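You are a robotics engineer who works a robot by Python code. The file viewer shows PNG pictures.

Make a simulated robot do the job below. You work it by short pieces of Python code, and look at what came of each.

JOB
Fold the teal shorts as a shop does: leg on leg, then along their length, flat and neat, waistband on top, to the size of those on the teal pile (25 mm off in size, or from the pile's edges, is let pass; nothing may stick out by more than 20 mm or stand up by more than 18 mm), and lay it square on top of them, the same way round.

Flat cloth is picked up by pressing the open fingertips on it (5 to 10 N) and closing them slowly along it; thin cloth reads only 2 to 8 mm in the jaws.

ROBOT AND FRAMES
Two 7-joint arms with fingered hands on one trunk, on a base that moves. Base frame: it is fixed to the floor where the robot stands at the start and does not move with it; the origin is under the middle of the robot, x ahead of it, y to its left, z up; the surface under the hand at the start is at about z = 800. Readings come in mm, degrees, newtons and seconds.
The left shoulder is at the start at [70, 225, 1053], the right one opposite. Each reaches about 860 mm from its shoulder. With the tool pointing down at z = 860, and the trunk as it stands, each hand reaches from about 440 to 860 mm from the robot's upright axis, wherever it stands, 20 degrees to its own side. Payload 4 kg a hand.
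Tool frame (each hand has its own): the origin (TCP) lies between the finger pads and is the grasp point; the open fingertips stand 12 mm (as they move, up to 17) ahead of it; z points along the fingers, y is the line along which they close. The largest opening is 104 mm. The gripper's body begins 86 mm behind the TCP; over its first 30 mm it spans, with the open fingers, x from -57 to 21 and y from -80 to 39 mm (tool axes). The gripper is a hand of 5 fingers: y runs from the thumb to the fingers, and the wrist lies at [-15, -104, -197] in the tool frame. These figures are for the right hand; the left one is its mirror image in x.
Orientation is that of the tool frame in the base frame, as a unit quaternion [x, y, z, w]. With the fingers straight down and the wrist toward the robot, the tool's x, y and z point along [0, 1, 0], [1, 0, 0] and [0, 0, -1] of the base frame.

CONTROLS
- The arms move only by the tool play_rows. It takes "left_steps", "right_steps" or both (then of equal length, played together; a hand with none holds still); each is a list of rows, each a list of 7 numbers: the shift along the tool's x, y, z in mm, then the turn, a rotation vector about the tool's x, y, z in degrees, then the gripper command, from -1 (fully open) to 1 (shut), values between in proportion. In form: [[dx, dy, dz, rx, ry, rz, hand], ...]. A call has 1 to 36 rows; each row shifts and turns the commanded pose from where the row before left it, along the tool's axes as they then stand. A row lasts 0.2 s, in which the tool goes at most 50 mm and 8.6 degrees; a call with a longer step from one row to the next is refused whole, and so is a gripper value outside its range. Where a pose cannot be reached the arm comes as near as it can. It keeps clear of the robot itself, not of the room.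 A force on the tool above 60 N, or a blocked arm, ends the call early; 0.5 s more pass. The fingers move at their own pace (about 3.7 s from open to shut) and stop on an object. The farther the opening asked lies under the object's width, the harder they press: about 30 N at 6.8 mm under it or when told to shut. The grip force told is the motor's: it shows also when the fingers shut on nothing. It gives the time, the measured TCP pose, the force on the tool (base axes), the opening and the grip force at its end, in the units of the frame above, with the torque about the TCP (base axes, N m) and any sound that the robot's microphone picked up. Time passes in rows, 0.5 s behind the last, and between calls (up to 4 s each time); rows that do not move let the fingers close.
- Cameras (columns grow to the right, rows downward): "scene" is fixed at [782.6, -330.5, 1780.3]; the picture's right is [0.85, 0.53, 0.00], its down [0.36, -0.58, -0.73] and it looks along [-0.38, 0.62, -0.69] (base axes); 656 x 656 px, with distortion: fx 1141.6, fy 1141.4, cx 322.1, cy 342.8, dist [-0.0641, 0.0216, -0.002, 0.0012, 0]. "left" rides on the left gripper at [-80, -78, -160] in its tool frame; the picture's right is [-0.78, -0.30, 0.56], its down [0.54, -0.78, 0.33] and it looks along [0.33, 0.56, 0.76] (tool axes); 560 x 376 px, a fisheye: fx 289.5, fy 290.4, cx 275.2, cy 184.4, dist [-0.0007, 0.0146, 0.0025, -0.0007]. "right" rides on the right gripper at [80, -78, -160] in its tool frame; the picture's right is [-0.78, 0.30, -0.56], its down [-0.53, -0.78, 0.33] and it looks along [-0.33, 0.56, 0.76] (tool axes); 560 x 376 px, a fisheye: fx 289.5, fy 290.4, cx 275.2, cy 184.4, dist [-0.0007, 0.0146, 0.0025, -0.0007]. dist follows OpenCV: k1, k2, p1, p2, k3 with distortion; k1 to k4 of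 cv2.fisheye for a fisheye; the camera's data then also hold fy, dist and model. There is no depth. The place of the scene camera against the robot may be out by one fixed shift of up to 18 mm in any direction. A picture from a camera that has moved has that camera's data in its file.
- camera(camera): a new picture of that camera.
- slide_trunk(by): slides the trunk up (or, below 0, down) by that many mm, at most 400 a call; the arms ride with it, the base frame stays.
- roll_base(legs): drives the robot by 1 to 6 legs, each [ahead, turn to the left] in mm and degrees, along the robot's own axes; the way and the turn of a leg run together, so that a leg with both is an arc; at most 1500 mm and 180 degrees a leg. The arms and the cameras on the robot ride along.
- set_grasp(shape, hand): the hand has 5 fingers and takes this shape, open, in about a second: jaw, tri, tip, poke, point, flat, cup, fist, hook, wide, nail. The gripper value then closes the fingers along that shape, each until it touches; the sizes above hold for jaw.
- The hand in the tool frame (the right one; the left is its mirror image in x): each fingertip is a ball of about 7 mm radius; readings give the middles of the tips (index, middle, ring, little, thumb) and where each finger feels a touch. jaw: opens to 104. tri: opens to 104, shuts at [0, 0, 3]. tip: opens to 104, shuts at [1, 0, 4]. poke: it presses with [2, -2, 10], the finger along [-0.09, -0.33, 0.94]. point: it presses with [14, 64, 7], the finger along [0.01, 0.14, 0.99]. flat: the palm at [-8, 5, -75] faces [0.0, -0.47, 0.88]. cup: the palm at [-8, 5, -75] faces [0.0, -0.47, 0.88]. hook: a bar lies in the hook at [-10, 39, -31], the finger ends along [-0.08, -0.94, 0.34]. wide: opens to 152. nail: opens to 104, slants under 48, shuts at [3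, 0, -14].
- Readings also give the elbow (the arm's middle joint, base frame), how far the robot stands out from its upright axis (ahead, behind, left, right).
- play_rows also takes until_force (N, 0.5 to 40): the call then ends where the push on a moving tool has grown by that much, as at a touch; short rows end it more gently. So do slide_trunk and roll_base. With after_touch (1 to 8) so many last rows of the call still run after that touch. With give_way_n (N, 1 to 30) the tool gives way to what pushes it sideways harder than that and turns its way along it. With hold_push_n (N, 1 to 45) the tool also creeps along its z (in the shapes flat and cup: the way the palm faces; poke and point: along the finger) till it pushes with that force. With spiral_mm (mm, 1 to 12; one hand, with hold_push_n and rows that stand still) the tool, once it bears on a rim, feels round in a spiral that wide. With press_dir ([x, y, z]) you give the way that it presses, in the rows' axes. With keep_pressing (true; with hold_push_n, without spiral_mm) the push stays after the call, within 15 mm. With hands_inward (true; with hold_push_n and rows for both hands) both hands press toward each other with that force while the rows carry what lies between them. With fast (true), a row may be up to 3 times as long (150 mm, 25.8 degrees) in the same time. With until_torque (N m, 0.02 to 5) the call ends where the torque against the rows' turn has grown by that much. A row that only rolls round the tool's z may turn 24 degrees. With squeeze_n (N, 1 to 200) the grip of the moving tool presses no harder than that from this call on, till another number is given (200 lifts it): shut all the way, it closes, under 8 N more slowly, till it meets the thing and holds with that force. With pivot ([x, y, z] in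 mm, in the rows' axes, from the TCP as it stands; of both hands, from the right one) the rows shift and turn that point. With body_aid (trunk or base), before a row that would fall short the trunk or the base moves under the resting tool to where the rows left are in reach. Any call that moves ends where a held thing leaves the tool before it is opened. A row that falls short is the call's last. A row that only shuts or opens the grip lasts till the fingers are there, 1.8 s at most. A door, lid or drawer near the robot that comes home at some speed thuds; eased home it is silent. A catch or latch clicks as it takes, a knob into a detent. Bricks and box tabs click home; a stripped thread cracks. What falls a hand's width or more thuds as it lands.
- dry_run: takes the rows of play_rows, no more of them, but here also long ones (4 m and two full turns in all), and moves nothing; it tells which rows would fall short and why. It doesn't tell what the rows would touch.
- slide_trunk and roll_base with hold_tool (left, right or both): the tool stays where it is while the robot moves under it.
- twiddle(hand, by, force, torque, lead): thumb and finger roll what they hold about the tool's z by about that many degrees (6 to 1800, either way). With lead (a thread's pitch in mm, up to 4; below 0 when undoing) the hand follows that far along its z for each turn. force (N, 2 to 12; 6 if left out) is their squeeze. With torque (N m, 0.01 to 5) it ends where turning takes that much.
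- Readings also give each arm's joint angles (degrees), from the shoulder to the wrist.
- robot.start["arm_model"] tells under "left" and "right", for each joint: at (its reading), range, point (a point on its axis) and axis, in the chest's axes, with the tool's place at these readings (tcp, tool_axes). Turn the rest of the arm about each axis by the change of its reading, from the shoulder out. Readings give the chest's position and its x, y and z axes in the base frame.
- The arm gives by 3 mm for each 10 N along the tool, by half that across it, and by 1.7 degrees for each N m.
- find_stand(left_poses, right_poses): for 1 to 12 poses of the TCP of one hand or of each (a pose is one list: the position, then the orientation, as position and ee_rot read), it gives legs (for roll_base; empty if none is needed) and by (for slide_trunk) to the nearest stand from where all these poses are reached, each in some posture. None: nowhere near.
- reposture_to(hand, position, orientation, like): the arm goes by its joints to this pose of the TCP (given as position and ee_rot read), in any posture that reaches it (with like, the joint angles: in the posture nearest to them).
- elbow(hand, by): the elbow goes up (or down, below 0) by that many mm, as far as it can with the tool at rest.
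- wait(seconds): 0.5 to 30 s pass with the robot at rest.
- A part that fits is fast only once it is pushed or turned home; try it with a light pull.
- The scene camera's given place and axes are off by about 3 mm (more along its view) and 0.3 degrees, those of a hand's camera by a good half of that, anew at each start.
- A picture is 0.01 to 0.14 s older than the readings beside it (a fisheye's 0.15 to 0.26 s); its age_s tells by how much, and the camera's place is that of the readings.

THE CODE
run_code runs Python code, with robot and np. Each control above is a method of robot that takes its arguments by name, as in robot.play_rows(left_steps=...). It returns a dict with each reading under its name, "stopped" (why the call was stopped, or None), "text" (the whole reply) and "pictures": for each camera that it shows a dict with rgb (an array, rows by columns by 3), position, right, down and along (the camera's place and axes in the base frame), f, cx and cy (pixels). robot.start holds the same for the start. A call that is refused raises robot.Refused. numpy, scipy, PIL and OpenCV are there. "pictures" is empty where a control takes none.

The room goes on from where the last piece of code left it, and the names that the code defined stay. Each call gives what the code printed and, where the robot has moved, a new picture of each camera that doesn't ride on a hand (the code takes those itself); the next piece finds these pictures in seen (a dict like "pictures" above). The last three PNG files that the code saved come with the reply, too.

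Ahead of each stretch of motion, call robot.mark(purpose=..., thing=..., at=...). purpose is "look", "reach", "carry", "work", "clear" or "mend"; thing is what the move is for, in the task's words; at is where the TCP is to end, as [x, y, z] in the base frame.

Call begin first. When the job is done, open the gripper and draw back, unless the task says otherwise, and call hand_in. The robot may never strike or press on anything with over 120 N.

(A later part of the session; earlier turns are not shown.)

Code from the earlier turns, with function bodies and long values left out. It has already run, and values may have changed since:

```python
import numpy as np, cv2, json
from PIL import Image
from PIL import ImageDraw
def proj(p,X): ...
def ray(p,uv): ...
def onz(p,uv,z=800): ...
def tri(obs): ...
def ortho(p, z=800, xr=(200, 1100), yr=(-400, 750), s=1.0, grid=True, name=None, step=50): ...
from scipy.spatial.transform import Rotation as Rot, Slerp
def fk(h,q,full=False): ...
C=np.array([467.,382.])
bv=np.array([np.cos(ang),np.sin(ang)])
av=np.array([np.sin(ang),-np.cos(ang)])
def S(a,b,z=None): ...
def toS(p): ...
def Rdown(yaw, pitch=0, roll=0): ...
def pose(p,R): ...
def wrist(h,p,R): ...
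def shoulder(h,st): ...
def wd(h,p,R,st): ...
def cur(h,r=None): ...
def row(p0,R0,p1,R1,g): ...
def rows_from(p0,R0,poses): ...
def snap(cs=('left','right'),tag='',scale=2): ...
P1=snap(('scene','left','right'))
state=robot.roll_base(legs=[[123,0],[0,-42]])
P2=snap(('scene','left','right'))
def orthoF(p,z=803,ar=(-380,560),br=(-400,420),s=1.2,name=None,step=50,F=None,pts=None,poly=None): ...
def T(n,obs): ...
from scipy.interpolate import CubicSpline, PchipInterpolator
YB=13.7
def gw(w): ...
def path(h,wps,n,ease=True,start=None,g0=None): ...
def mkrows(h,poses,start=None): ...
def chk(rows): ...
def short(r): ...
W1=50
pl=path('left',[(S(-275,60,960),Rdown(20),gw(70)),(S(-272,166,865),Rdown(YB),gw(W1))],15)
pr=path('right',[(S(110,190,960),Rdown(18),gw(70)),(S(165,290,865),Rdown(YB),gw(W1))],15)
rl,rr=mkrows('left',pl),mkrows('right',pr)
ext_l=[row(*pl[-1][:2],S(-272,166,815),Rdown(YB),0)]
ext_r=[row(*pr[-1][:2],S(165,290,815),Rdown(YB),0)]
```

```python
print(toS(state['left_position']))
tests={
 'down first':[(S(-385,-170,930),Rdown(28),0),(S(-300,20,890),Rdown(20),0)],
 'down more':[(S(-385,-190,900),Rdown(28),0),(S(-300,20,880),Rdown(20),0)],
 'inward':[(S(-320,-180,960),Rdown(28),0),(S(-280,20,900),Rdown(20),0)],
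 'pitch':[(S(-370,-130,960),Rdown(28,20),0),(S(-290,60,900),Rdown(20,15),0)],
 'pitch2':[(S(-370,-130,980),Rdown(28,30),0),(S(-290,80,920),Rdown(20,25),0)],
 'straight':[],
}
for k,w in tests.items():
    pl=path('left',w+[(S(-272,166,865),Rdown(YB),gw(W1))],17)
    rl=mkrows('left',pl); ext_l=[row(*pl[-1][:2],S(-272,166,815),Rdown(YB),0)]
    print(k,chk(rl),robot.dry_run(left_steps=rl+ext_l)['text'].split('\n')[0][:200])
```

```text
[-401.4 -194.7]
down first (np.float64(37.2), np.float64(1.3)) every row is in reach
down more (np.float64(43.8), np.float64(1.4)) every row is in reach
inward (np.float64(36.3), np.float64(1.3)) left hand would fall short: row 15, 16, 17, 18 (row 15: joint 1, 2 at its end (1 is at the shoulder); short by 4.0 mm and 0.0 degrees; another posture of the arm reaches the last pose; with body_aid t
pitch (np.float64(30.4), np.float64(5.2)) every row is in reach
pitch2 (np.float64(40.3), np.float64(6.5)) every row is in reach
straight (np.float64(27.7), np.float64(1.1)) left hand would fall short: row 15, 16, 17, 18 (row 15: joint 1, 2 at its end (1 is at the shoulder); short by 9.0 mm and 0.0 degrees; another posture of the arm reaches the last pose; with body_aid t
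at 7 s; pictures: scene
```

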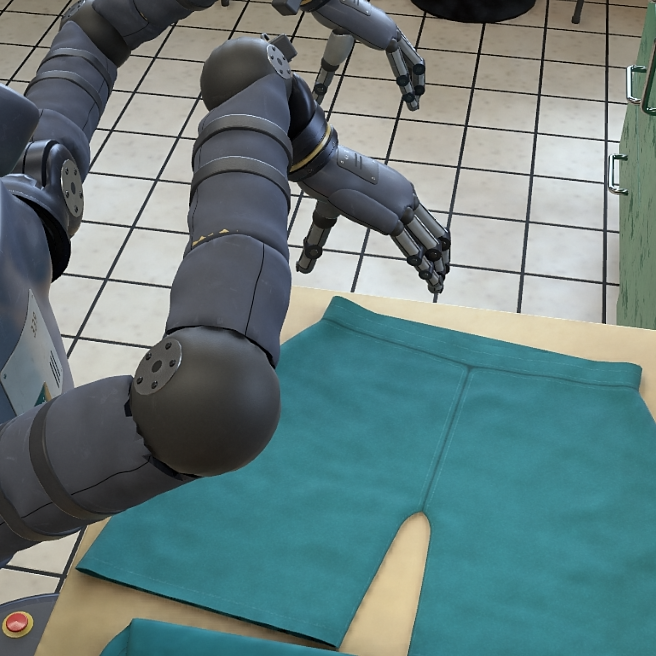

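```python
pl=path('left',[(S(-380,-165,925),Rdown(27),gw(90)),(S(-305,20,885),Rdown(20),gw(65)),(S(-272,166,862),Rdown(YB),gw(W1))],17)
pr=path('right',[(S(110,190,950),Rdown(18),gw(65)),(S(165,290,862),Rdown(YB),gw(W1))],17)
rl,rr=mkrows('left',pl),mkrows('right',pr); print(chk(rl),chk(rr))
d=robot.dry_run(left_steps=rl,right_steps=rr)['text']; print(d.split('\n')[0])
if d.startswith('every row'):
    robot.mark(purpose="reach",thing="far leg of the teal shorts",at=[float(v) for v in S(165,290,820)])
    state=robot.play_rows(left_steps=rl,right_steps=rr); print(short(state))
    P3=snap()
```

```text
(np.float64(36.5), np.float64(1.3)) (np.float64(32.1), np.float64(1.1))
every row is in reach
t=10.9 stopped=None
left: S=[-271.3  165.9] z=862.0 toolz=[ 0.  0. -1.] yaw=13.6 F=[0.5, -1.2, 0.3] w=50.2 gf=0.1 q=[68.3, 23.4, -38.6, 59.8, 47.3, -75.1, 2.0] el=[175.0, 601.0, 954.0]
right: S=[164.9 290.5] z=861.0 toolz=[-0.  0. -1.] yaw=13.8 F=[-0.8, -0.2, 2.1] w=50.5 gf=0.0 q=[96.2, 30.3, -101.0, 65.4, -113.2, 63.4, -120.4] el=[539.0, -20.0, 1082.0]
base [38.9, 120.8, 30.3] chest z 1053.4
  left_fingertips: [[-6.4, 31.8, 3.9], [11.3, 32.1, 4.4], [27.8, 32.7, -0.3], [42.0, 34.2, -11.7], [-0.1, -32.9, 3.1]]
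  right_fingertips: [[6.6, 32.6, 3.6], [-10.6, 32.4, 4.1], [-26.7, 32.7, 0.2], [-41.9, 33.9, -12.1], [-0.3, -32.6, 3.1]]
  left joints allow a turn about the tool's z of: [40.0, -90.0]
  right joints allow a turn about the tool's z of: [60.0, -30.0]
at 11 s; pictures: scene, left.png, right.png
```

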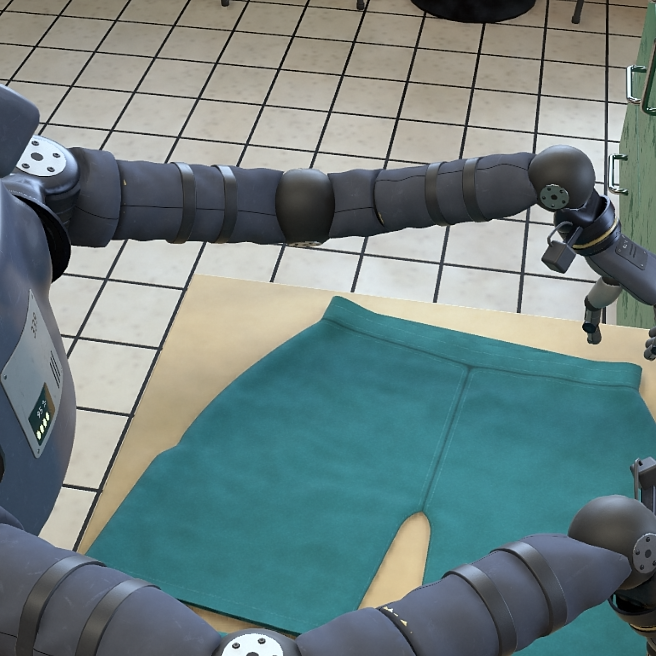

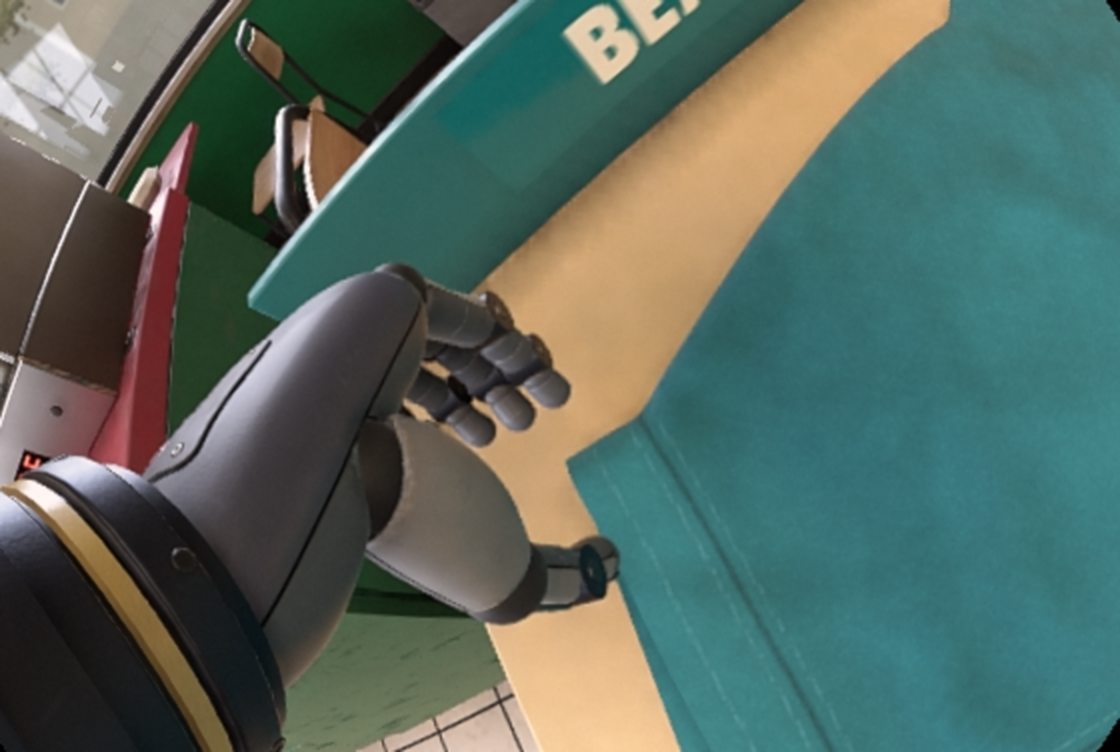

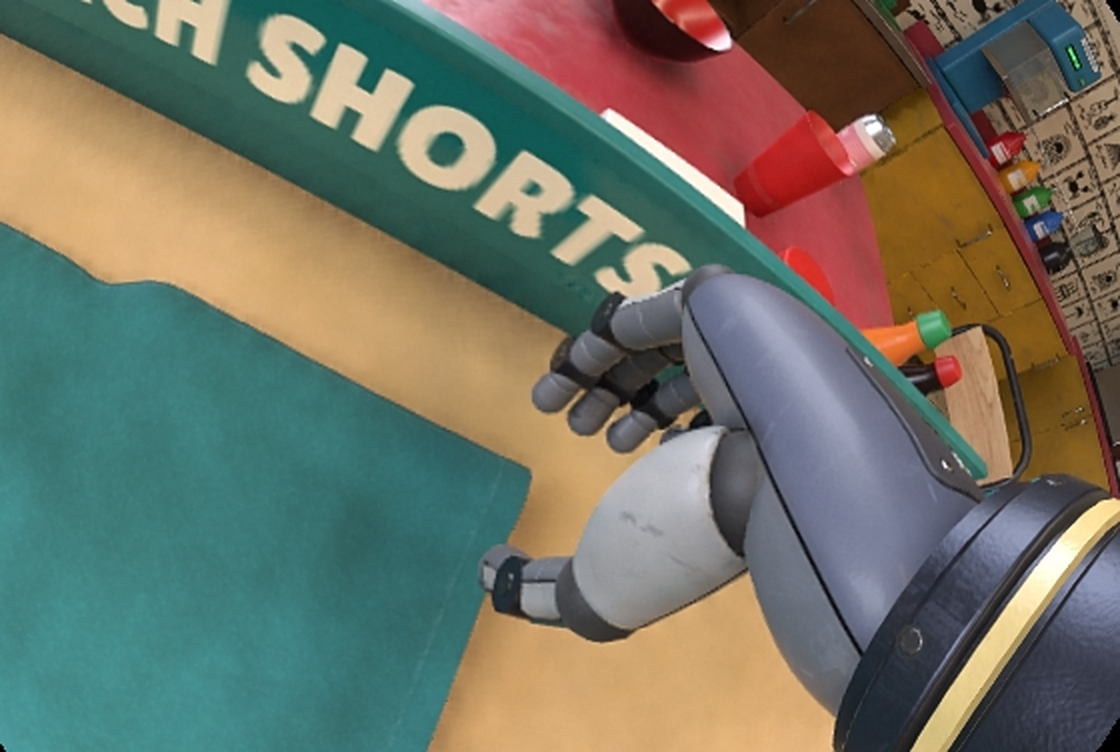

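```python
def tips(h,r=None):
    p,R=cur(h,r); return np.array([p+R@np.array(t) for t in (r or state)[h+'_fingertips']])
T('waist far',[(P3['left'],(567,461)),(P2['left'],(755,91)),(P2['right'],(351,150)),(P2['scene'],(1283,732))])
T('hem far',[(P3['right'],(531,469)),(P0_left,(703,93)),(P0_right,(341,108))])
orthoF(P3['left'],z=806,ar=(-360,-160),br=(80,280),s=4,step=20,name='a.png',pts=[toS(t) for t in tips('left')])
orthoF(P3['right'],z=804,ar=(60,260),br=(200,400),s=4,step=20,name='b.png',pts=[toS(t) for t in tips('right')])
```

```text
waist far [590.  715.5 805.6] [-294.9  198.4] [0.9, 1.2, 1.0, 1.0]
hem far [820.7 275.4 805.5] [187.4 318.4] [1.0, 1.1, 0.6]
at 11 s; pictures: a.png, b.png
```

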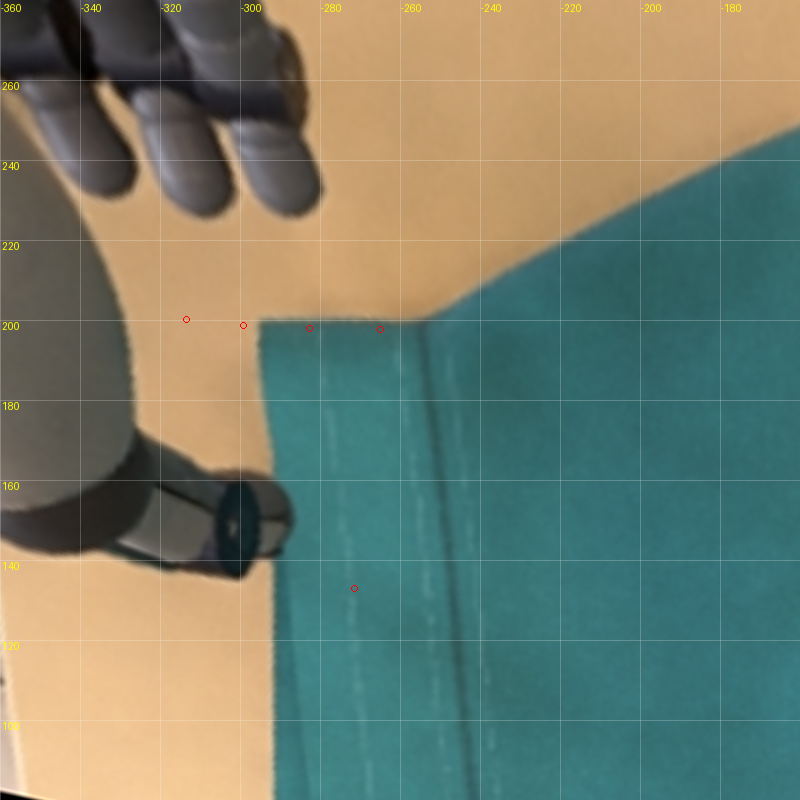

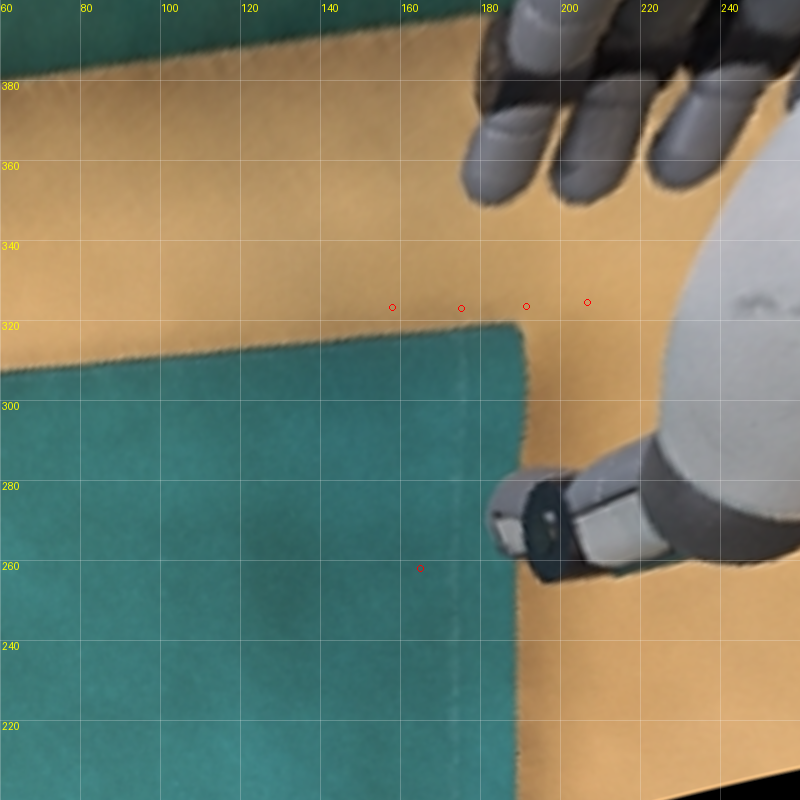

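```python
Rg=Rdown(YB,-2)
pl=path('left',[(S(-270,171.5,826),Rg,gw(W1))],4)
pr=path('right',[(S(163,290,826),Rg,gw(W1))],4)
robot.mark(purpose="reach",thing="far leg of the teal shorts",at=[float(v) for v in S(163,290,813)])
state=robot.play_rows(left_steps=mkrows('left',pl),right_steps=mkrows('right',pr)); print(short(state))
hold=[[0,0,0,0,0,0,gw(W1)]]*5
state=robot.play_rows(left_steps=hold,right_steps=hold,hold_push_n=7); print(short(state))
P4=snap()
```

```text
t=12.2 stopped=None
left: S=[-270.3  171.6] z=826.5 toolz=[-0.03 -0.01 -1.  ] yaw=13.6 F=[1.4, -0.5, -0.1] w=50.2 gf=0.0 q=[67.3, 21.2, -39.3, 54.5, 46.7, -72.4, 0.0] el=[183.0, 592.0, 947.0]
right: S=[163.1 289.9] z=826.5 toolz=[-0.03 -0.01 -1.  ] yaw=13.8 F=[0.1, -0.2, 1.7] w=50.9 gf=0.1 q=[93.1, 29.0, -101.4, 62.8, -112.9, 61.5, -121.0] el=[540.0, -12.0, 1066.0]
base [38.9, 120.8, 30.3] chest z 1053.4
  left_fingertips: [[-6.4, 31.8, 3.9], [11.3, 32.1, 4.4], [27.8, 32.7, -0.3], [42.0, 34.2, -11.7], [-0.1, -32.9, 3.1]]
  right_fingertips: [[6.6, 32.6, 3.6], [-10.6, 32.4, 4.1], [-26.7, 32.7, 0.2], [-41.9, 33.9, -12.1], [-0.3, -32.6, 3.1]]
  left joints allow a turn about the tool's z of: [30.0, -80.0]
  right joints allow a turn about the tool's z of: [60.0, -30.0]
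t=13.7 stopped=None
left: S=[-269.8  171.1] z=813.6 toolz=[-0.03 -0.01 -1.  ] yaw=13.6 F=[0.5, -1.1, 1.7] w=50.2 gf=0.1 q=[66.1, 21.2, -39.4, 54.5, 46.4, -71.2, 0.0] el=[181.0, 590.0, 941.0]
right: S=[163.4 289.2] z=819.9 toolz=[-0.03 -0.01 -1.  ] yaw=13.8 F=[0.0, -0.8, 1.9] w=50.9 gf=0.0 q=[92.5, 29.1, -101.6, 62.9, -113.4, 60.9, -120.4] el=[540.0, -12.0, 1063.0]
base [38.9, 120.8, 30.3] chest z 1053.4
  left_fingertips: [[-6.4, 31.8, 3.9], [11.3, 32.1, 4.4], [27.8, 32.7, -0.3], [42.0, 34.2, -11.7], [-0.1, -32.9, 3.1]]
  right_fingertips: [[6.6, 32.6, 3.6], [-10.6, 32.4, 4.1], [-26.7, 32.7, 0.2], [-41.9, 33.9, -12.1], [-0.3, -32.6, 3.1]]
  left joints allow a turn about the tool's z of: [30.0, -80.0]
  right joints allow a turn about the tool's z of: [60.0, -30.0]
at 14 s; pictures: scene, left.png, right.png
```

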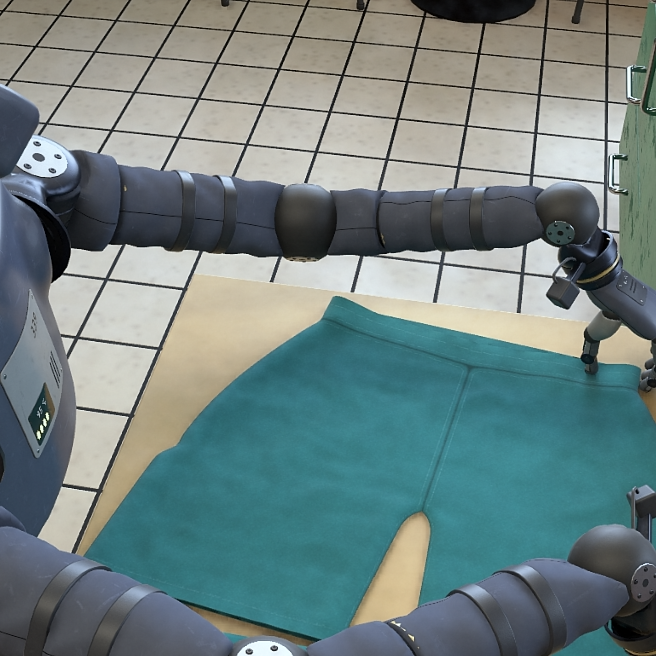

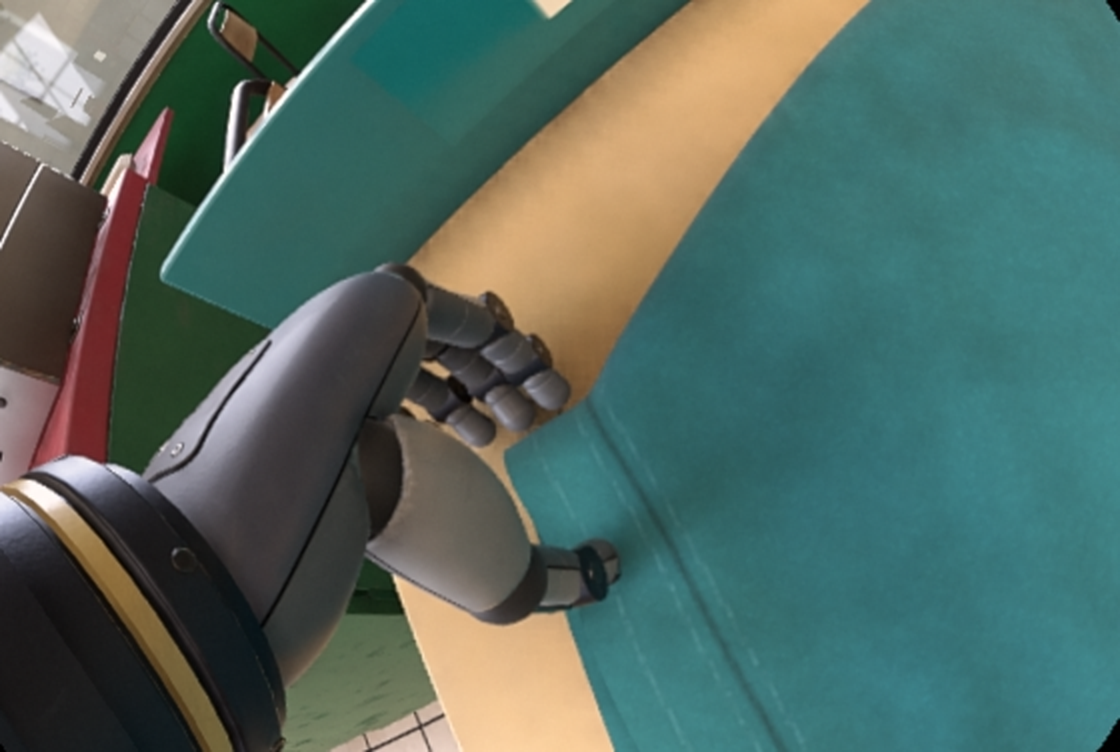

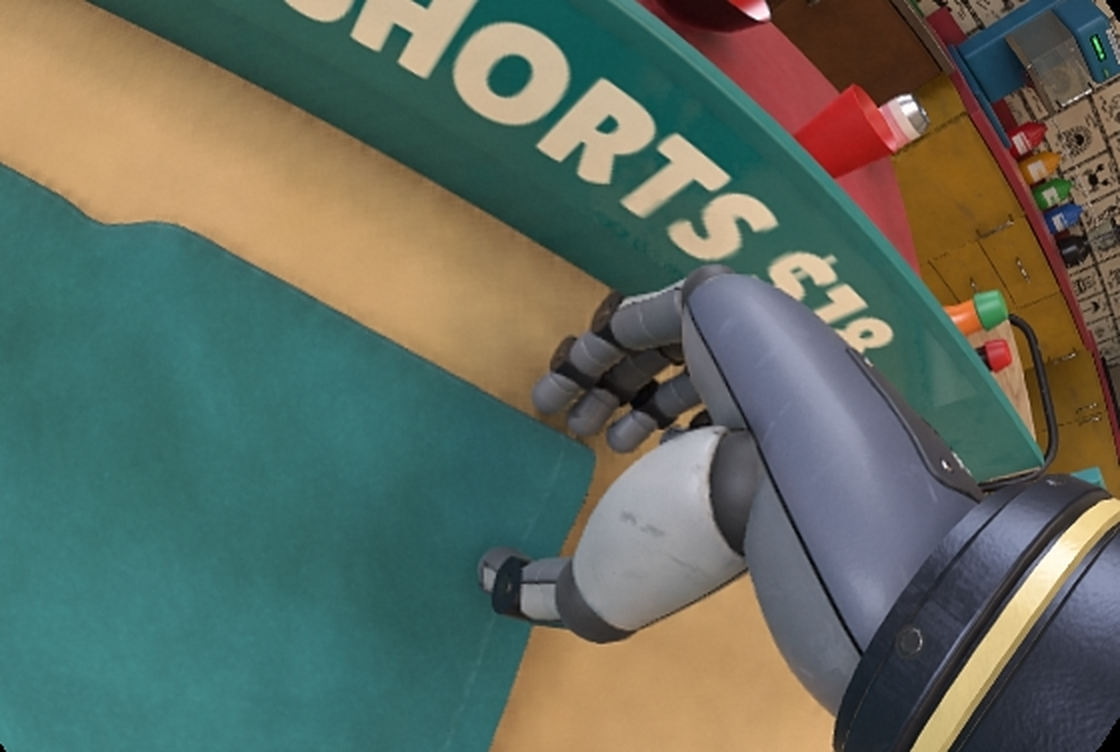

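```python
g=gw(W1)
hl=[[0,0,1,0,0,0,g]]+[[0,0,0,0,0,0,g]]*6
hr=[[0,0,4,0,0,0,g],[0,0,3,0,0,0,g]]+[[0,0,0,0,0,0,g]]*5
state=robot.play_rows(left_steps=hl,right_steps=hr,hold_push_n=7); print(short(state))
```

```text
t=15.6 stopped=None
left: S=[-269.7  171.3] z=813.0 toolz=[-0.02 -0.01 -1.  ] yaw=13.6 F=[0.2, -0.4, 7.4] w=50.2 gf=0.1 q=[65.9, 21.2, -39.3, 54.4, 46.4, -70.6, -0.2] el=[181.0, 590.0, 940.0]
right: S=[163.5 288.8] z=813.8 toolz=[-0.03 -0.   -1.  ] yaw=13.8 F=[0.7, 0.0, 7.2] w=49.0 gf=0.1 q=[91.9, 29.0, -101.8, 62.9, -114.1, 60.1, -119.7] el=[540.0, -12.0, 1059.0]
base [38.9, 120.8, 30.3] chest z 1053.4
  left_fingertips: [[-6.4, 31.8, 3.9], [11.3, 32.1, 4.4], [27.8, 32.7, -0.3], [42.0, 34.2, -11.7], [-0.1, -32.9, 3.1]]
  left_touch: [[-10.1, 34.0, 11.7], [7.1, 31.0, 12.4], -, -, -]
  right_fingertips: [[6.6, 32.6, 3.6], [-10.7, 31.8, 3.5], [-26.7, 32.7, 0.2], [-41.9, 33.9, -12.1], [-0.2, -32.3, 4.0]]
  right_touch: [[9.5, 33.6, 12.2], [-9.2, 30.8, 11.9], -, -, -]
  left joints allow a turn about the tool's z of: [30.0, -80.0]
  right joints allow a turn about the tool's z of: [60.0, -30.0]
at 16 s; pictures: scene
```

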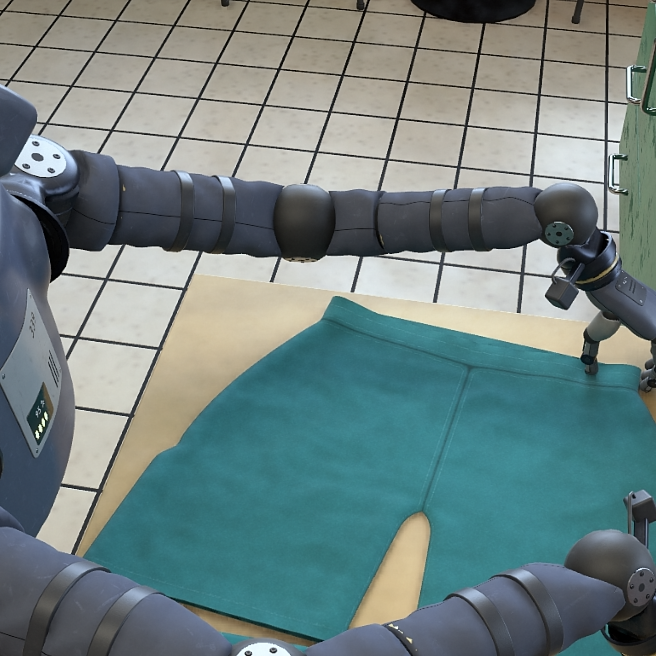

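```python
ws=[46,42,38,34,30,26,22,18,14,9,4,0]
rows=[[0,0,0,-1.5,0,0,gw(W1)],[0,0,0,0,0,0,gw(W1)]]+[[0,-1.5,0,0,0,0,gw(w)] for w in ws]+[[0,0,0,0,0,0,1]]*2
robot.mark(purpose="work",thing="far leg of the teal shorts",at=[float(v) for v in S(163,271,813)])
state=robot.play_rows(left_steps=rows,right_steps=rows,hold_push_n=7); print(short(state))
P5=snap()
```

```text
t=19.3 stopped=None
left: S=[-271.5  153.1] z=812.4 toolz=[ 0.  0. -1.] yaw=13.9 F=[0.8, 2.3, 8.6] w=8.0 gf=30.1 q=[61.9, 24.9, -38.4, 63.2, 45.9, -71.3, 2.8] el=[157.0, 600.0, 924.0]
right: S=[161.2 270.8] z=812.5 toolz=[-0.  0. -1.] yaw=13.6 F=[1.5, 1.4, 7.8] w=8.4 gf=29.9 q=[92.4, 31.7, -102.8, 70.4, -118.0, 60.9, -113.5] el=[541.0, -27.0, 1061.0]
base [38.9, 120.8, 30.3] chest z 1053.4
  left_fingertips: [[-15.2, 13.1, 4.2], [11.5, 11.4, 1.7], [27.2, 8.3, 0.7], [42.7, 9.8, -12.1], [-5.3, 0.6, -0.9]]
  left_touch: [[-11.1, 15.5, 11.9], -, -, -, -]
  right_fingertips: [[5.9, 14.6, 3.6], [-11.0, 11.0, 1.9], [-26.9, 8.1, 0.3], [-41.7, 9.2, -12.0], [1.7, 1.4, -1.5]]
  right_touch: [[10.0, 14.8, 11.8], -, -, -, -]
  left joints allow a turn about the tool's z of: [50.0, -90.0]
  right joints allow a turn about the tool's z of: [70.0, -30.0]
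at 20 s; pictures: scene, left.png, right.png
```

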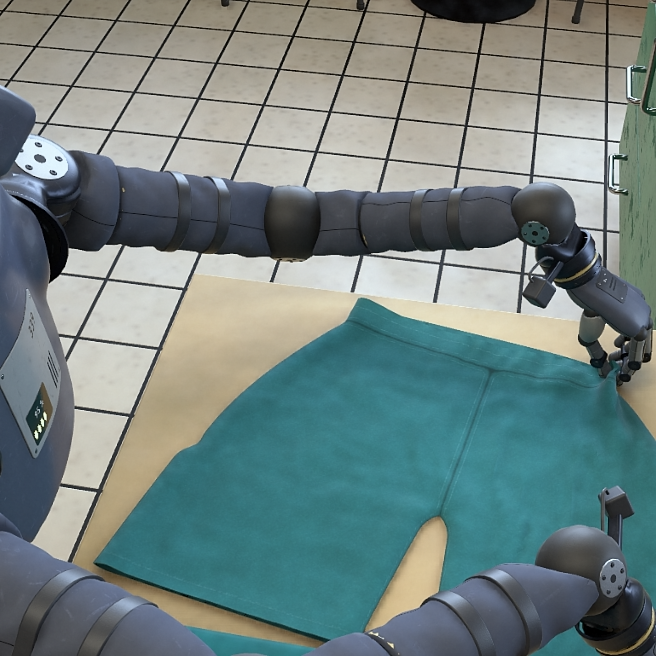

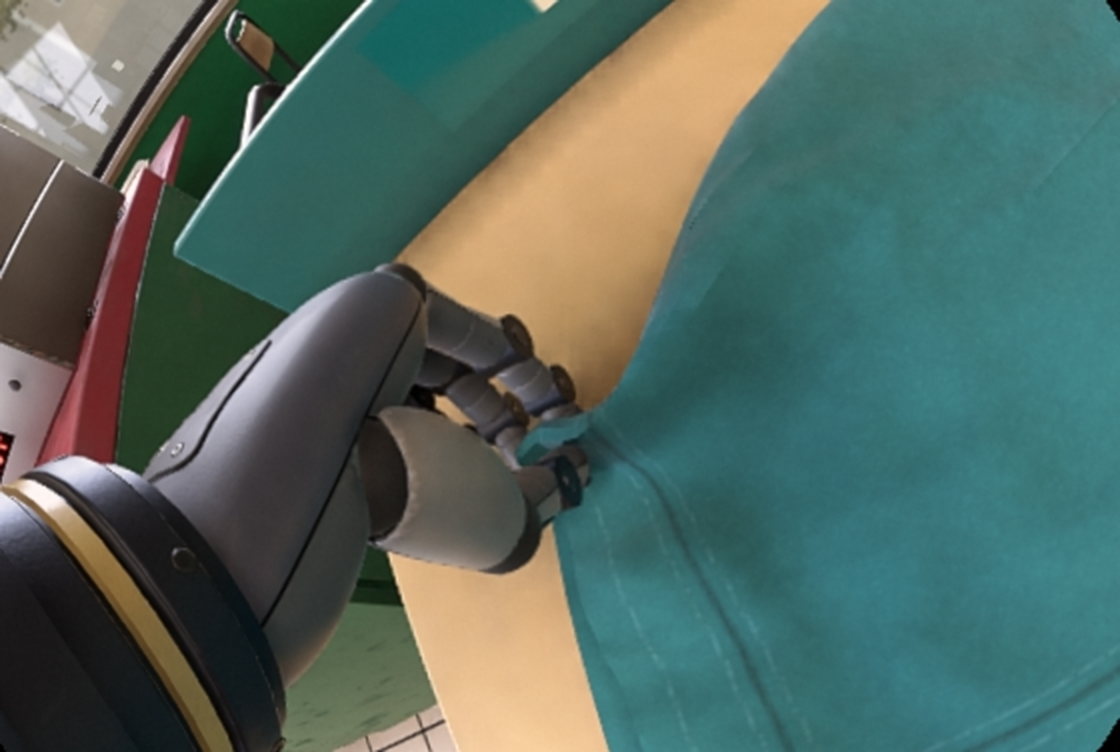

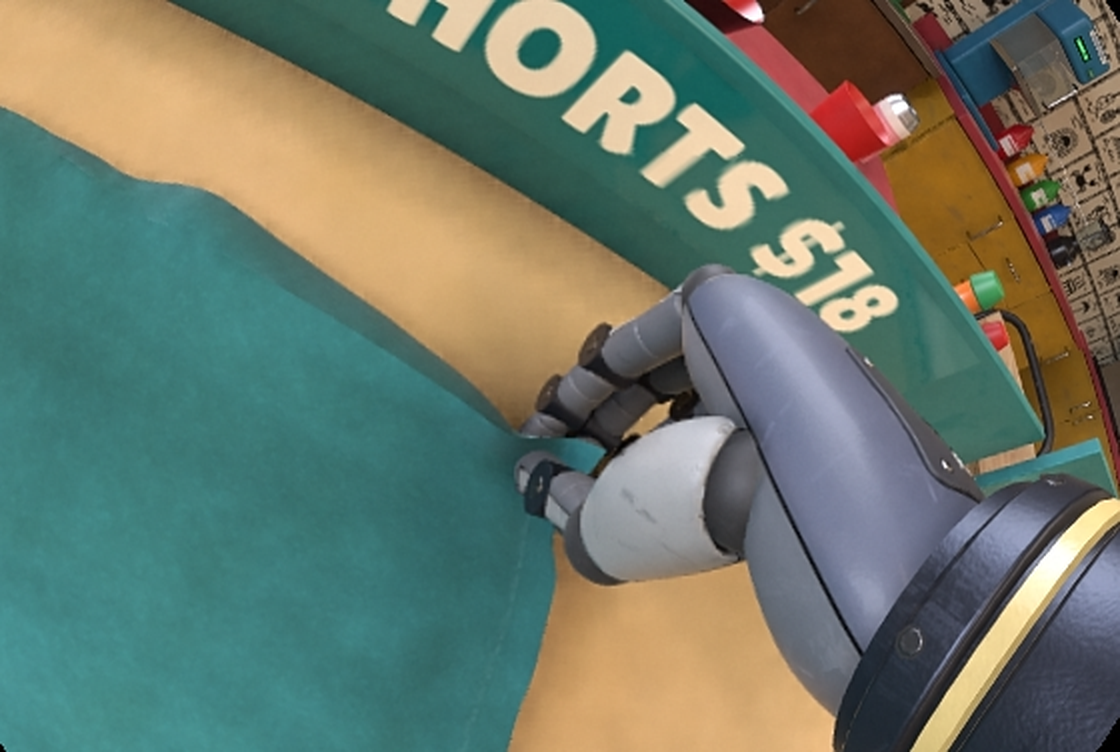

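```python
def zoom(p,box,name,k=6):
    im=Image.fromarray(p['rgb']).crop(box); im=im.resize((im.width*k,im.height*k),Image.BICUBIC); 
    if name: im.save(name)
    return im
a=zoom(P5['left'],(230,170,330,270),None,7); b=zoom(P5['right'],(230,170,330,270),None,7); c=zoom(seen['scene'],(556,320,656,420),None,7)
im=Image.new('RGB',(2100,700)); im.paste(a,(0,0)); im.paste(b,(700,0)); im.paste(c,(1400,0)); im.save('a.png')
P5['scene']=seen['scene']
orthoF(seen['scene'],z=803,ar=(-380,320),br=(-380,300),s=1.7,name='b.png')
```

```text
at 20 s; pictures: b.png
```

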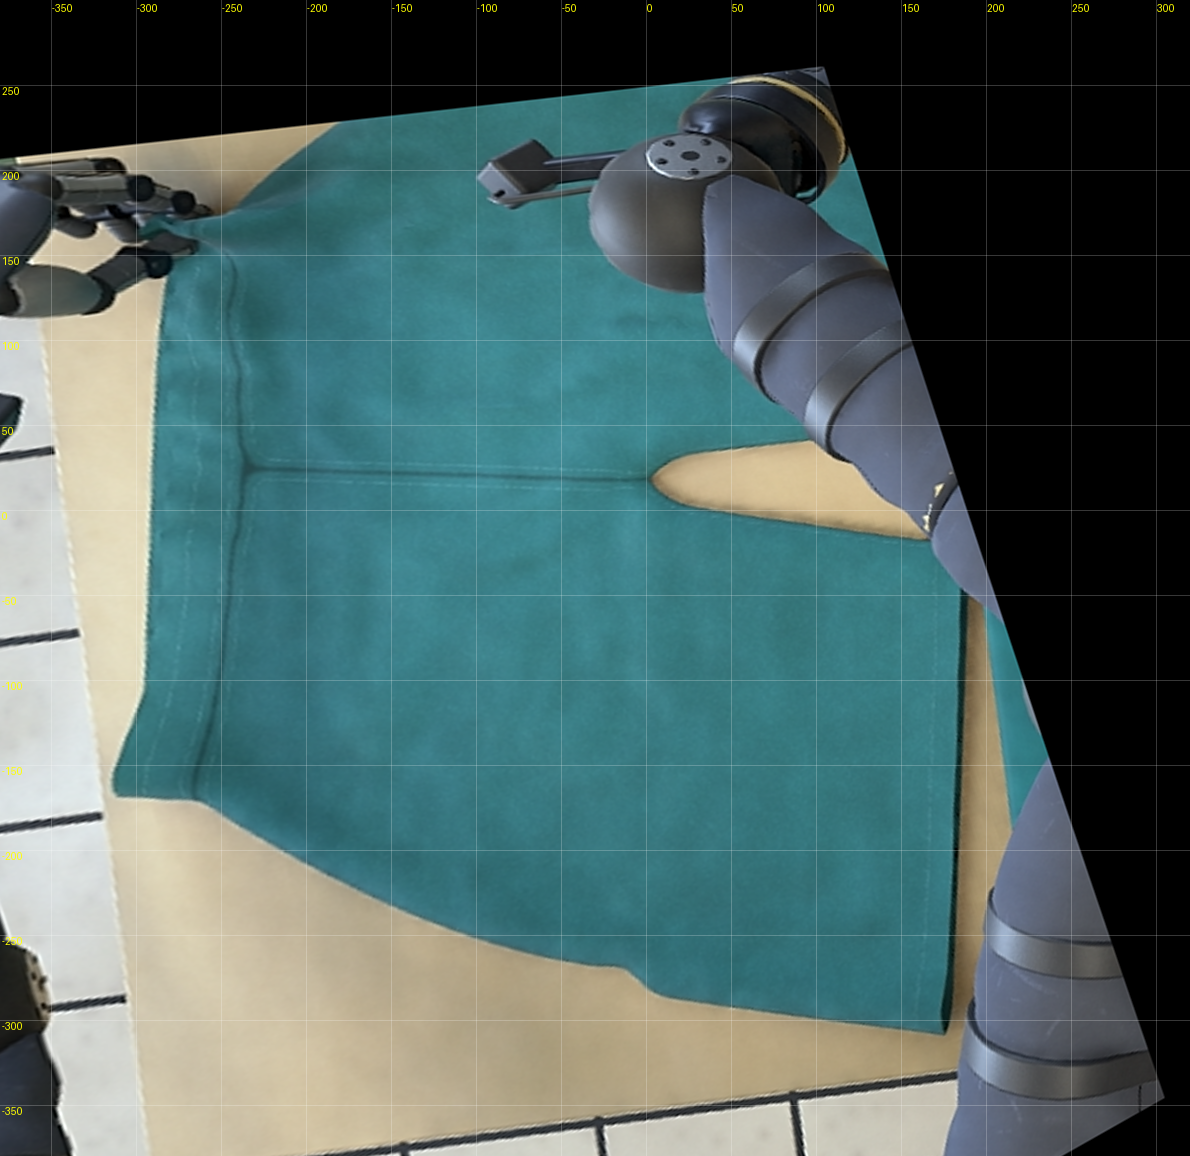

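View /workdir/runs/start0/a.png

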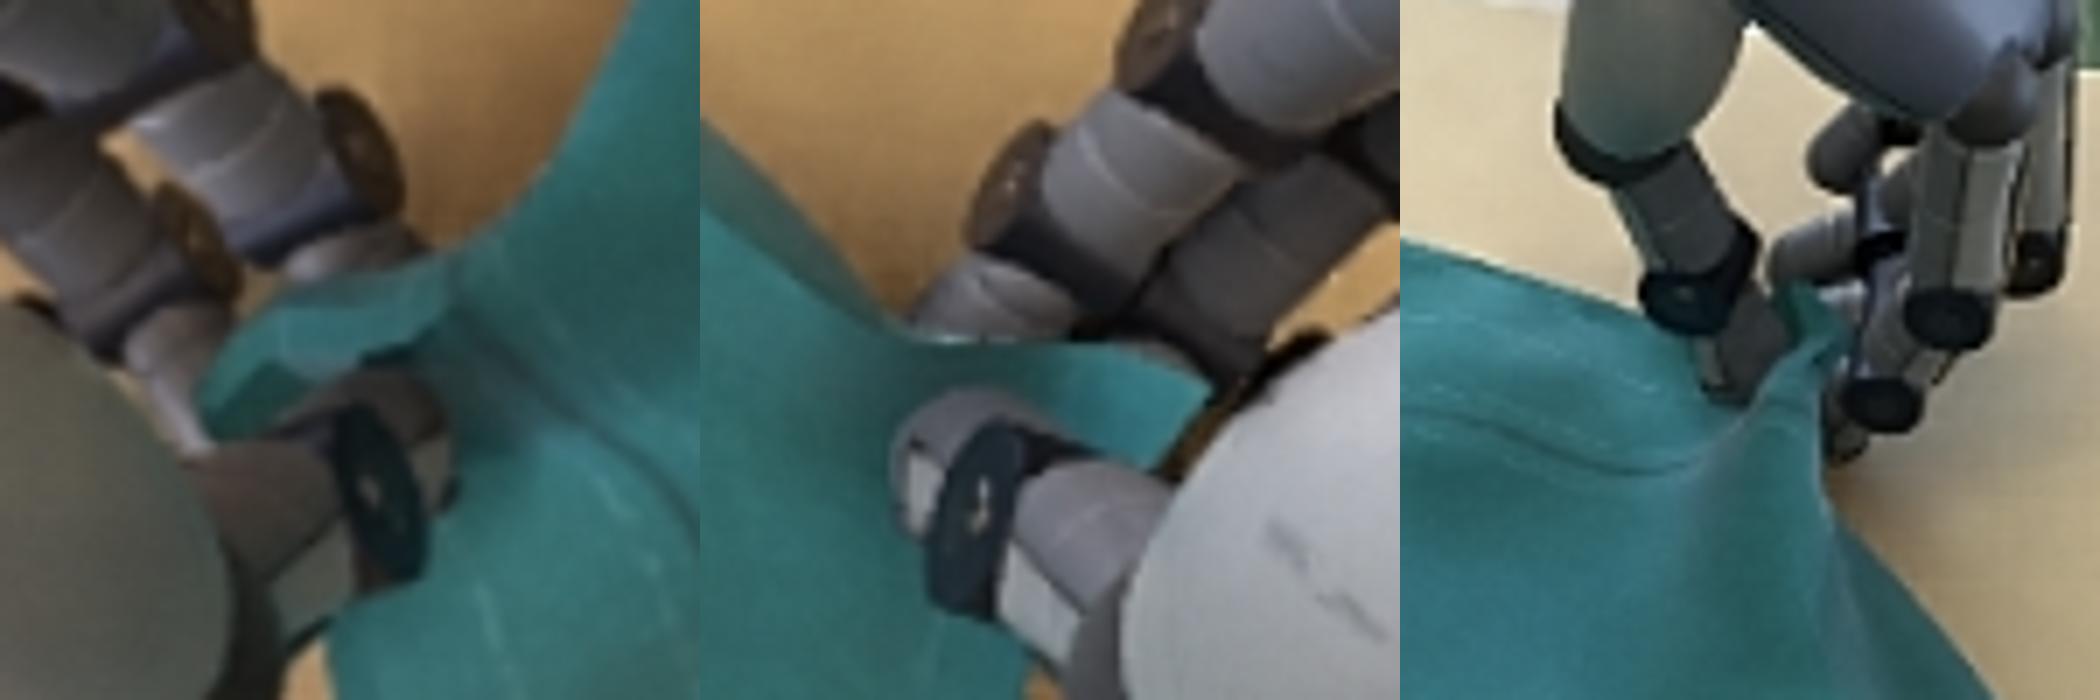

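```python
C2=S(3,18); ang2=np.radians(YB-1.6); YB2=YB-1.6
bv2=np.array([np.cos(ang2),np.sin(ang2)]); av2=np.array([np.sin(ang2),-np.cos(ang2)])
def S2(a,b,z): p=C2+a*av2+b*bv2; return np.array([p[0],p[1],z])
def toS2(p): d=np.array(p[:2])-C2; return np.array([d@av2,d@bv2]).round(1)
PIN=np.array([0,6.,8.])   # where the cloth leaves the pinch, tool frame
def pin(h): p,R=cur(h); return p+R@PIN
AL,RL=toS2(pin('left')); AR,RR=toS2(pin('right')); print(AL,RL,AR,RR,pin('left')[2])
def arcpose(a,Rad,th,pitch,yaw,k=0.9,z0=805):
    R=Rdown(yaw,pitch); t=np.radians(th)
    rr=Rad*(1-(1-k)*np.sin(t)**0.7) if 0<th<180 else Rad
    return S2(a,rr*np.cos(t),z0+rr*np.sin(t))-R@PIN,R
n=16
v=np.minimum(1,np.minimum((np.arange(n)+1)/3,(n-np.arange(n))/3.)); u=np.cumsum(v)/v.sum()
pl=[(*arcpose(AL,RL,95*x,22*x,YB-1.6*x),1) for x in u]; pr=[(*arcpose(AR,RR,95*x,22*x,YB-1.6*x),1) for x in u]
rl,rr=mkrows('left',pl),mkrows('right',pr); print(chk(rl),chk(rr),pl[-1][0],pr[-1][0])
d=robot.dry_run(left_steps=rl,right_steps=rr)['text']; print(d.split('\n')[0])
if d.startswith('every row'):
    robot.mark(purpose="work",thing="fold the teal shorts leg on leg",at=[float(v) for v in pr[-1][0]])
    state=robot.play_rows(left_steps=rl,right_steps=rr); print(short(state))
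    P6=snap()
```

```text
-278.3 133.4 150.9 263.1 804.4189742188101
(np.float64(15.3), np.float64(1.6)) (np.float64(30.3), np.float64(1.6)) [408.25729719 651.4771073  929.80838566] [ 488.27497513  229.6793163  1046.12862931]
every row is in reach
t=24.0 stopped=None
left: S=[-275.3    8.2] z=925.8 toolz=[ 0.35  0.07 -0.93] yaw=11.8 F=[-0.9, 0.7, -0.2] w=3.8 gf=30.2 q=[38.9, 51.3, -18.0, 114.1, 53.4, -69.1, 16.3] el=[-17.0, 644.0, 900.0]
right: S=[154.  -12.7] z=1043.3 toolz=[ 0.36  0.07 -0.93] yaw=12.2 F=[0.5, 0.3, -0.5] w=1.9 gf=30.4 q=[131.2, 35.9, -98.4, 134.6, -108.5, 102.3, -70.0] el=[483.0, -85.0, 1234.0]
base [38.9, 120.8, 30.3] chest z 1052.3
  left_fingertips: [[-7.1, 16.5, 5.5], [12.4, 8.4, 3.0], [27.5, 4.8, 0.4], [42.7, 6.9, -12.2], [-3.6, 2.3, -1.1]]
  right_fingertips: [[6.8, 16.7, 5.6], [-11.7, 5.7, 1.5], [-26.7, 4.1, -0.3], [-42.9, 5.9, -12.5], [3.1, 3.8, -1.9]]
  left joints allow a turn about the tool's z of: [190.0, -70.0]
  right joints allow a turn about the tool's z of: [280.0, -70.0]
at 24 s; pictures: scene, left.png, right.png
```

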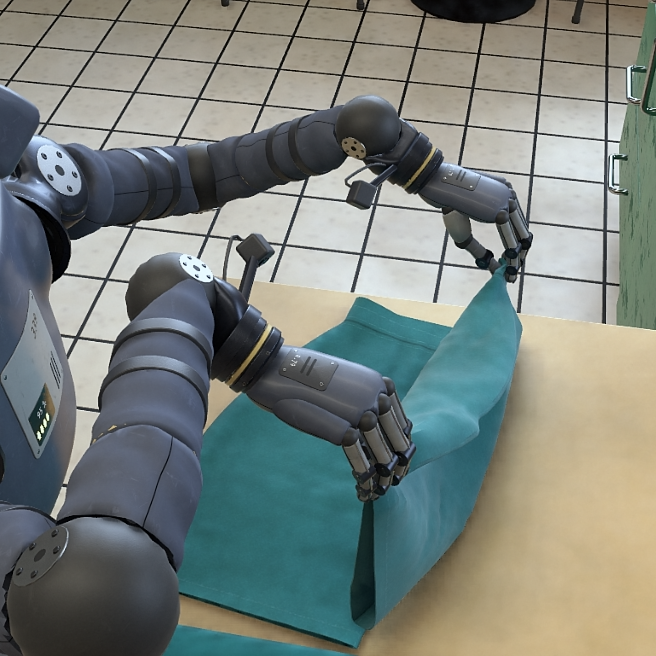

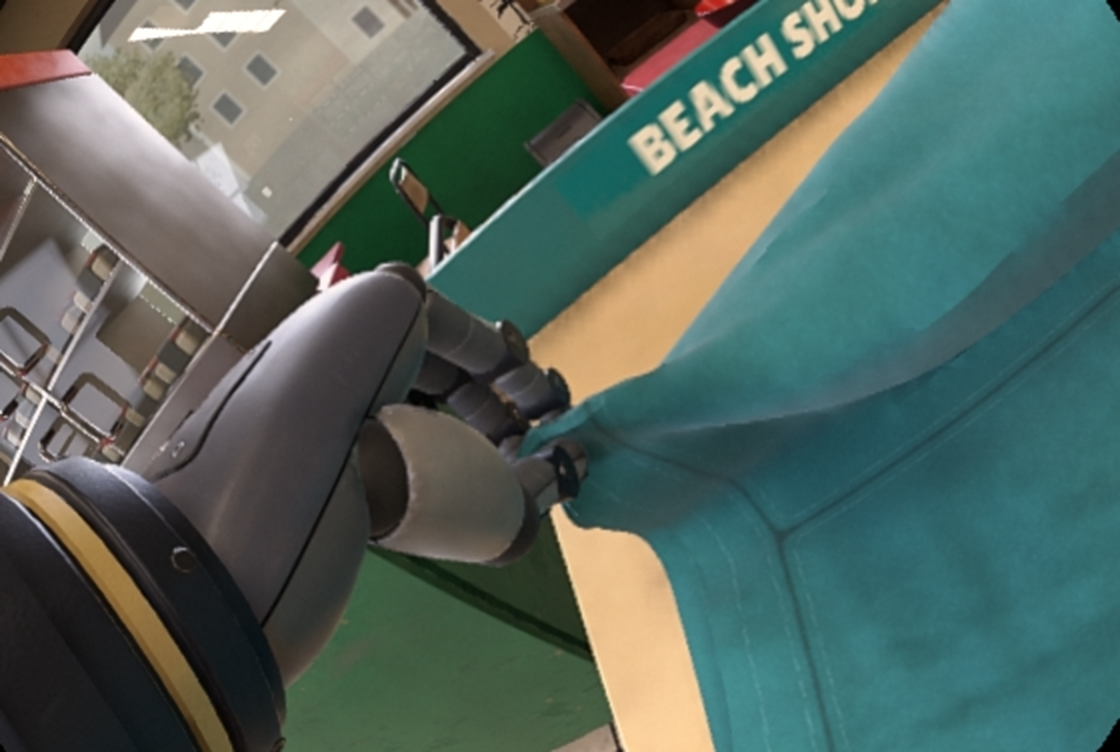

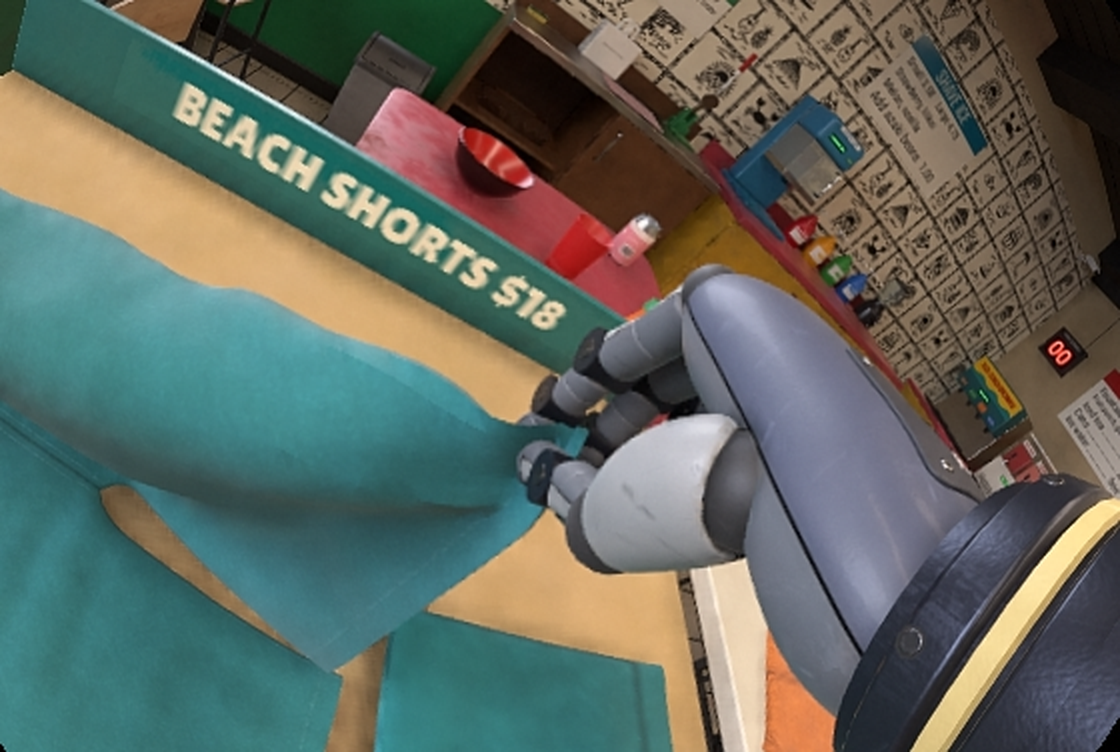

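```python
P6['scene']=seen['scene']
robot.mark(purpose="work",thing="fold the teal shorts leg on leg",at=[float(v) for v in state['right_position']])
state=robot.roll_base(legs=[[-210,0]],hold_tool='both'); print(short(state))
P7=snap(('left','right','scene'))
orthoF(P7['scene'],z=803,ar=(-380,320),br=(-380,200),s=1.7,name='b.png',F=(C2,av2,bv2))
```

```text
t=29.6 stopped=None
left: S=[-275.4    6.1] z=925.4 toolz=[ 0.35  0.07 -0.93] yaw=11.8 F=[-1.2, -0.6, 0.2] w=3.8 gf=29.7 q=[68.4, 26.0, -29.6, 55.1, 52.5, -57.1, -12.2] el=[-21.0, 505.0, 959.0]
right: S=[153.4 -14.3] z=1043.3 toolz=[ 0.36  0.07 -0.93] yaw=12.2 F=[-1.9, 0.1, -0.7] w=1.9 gf=29.9 q=[119.6, 27.9, -105.9, 95.2, -123.0, 81.0, -92.2] el=[325.0, -130.0, 1197.0]
base [-148.1, 15.8, 30.0] chest z 1053.4
  left_fingertips: [[-7.1, 16.5, 5.5], [12.4, 8.4, 3.0], [27.5, 4.8, 0.4], [42.7, 6.9, -12.2], [-3.6, 2.3, -1.1]]
  right_fingertips: [[6.8, 16.7, 5.6], [-12.3, 6.2, 2.1], [-26.7, 4.1, -0.3], [-42.9, 5.9, -12.5], [3.1, 3.8, -1.9]]
at 30 s; pictures: scene, right.png, scene.png, b.png
```

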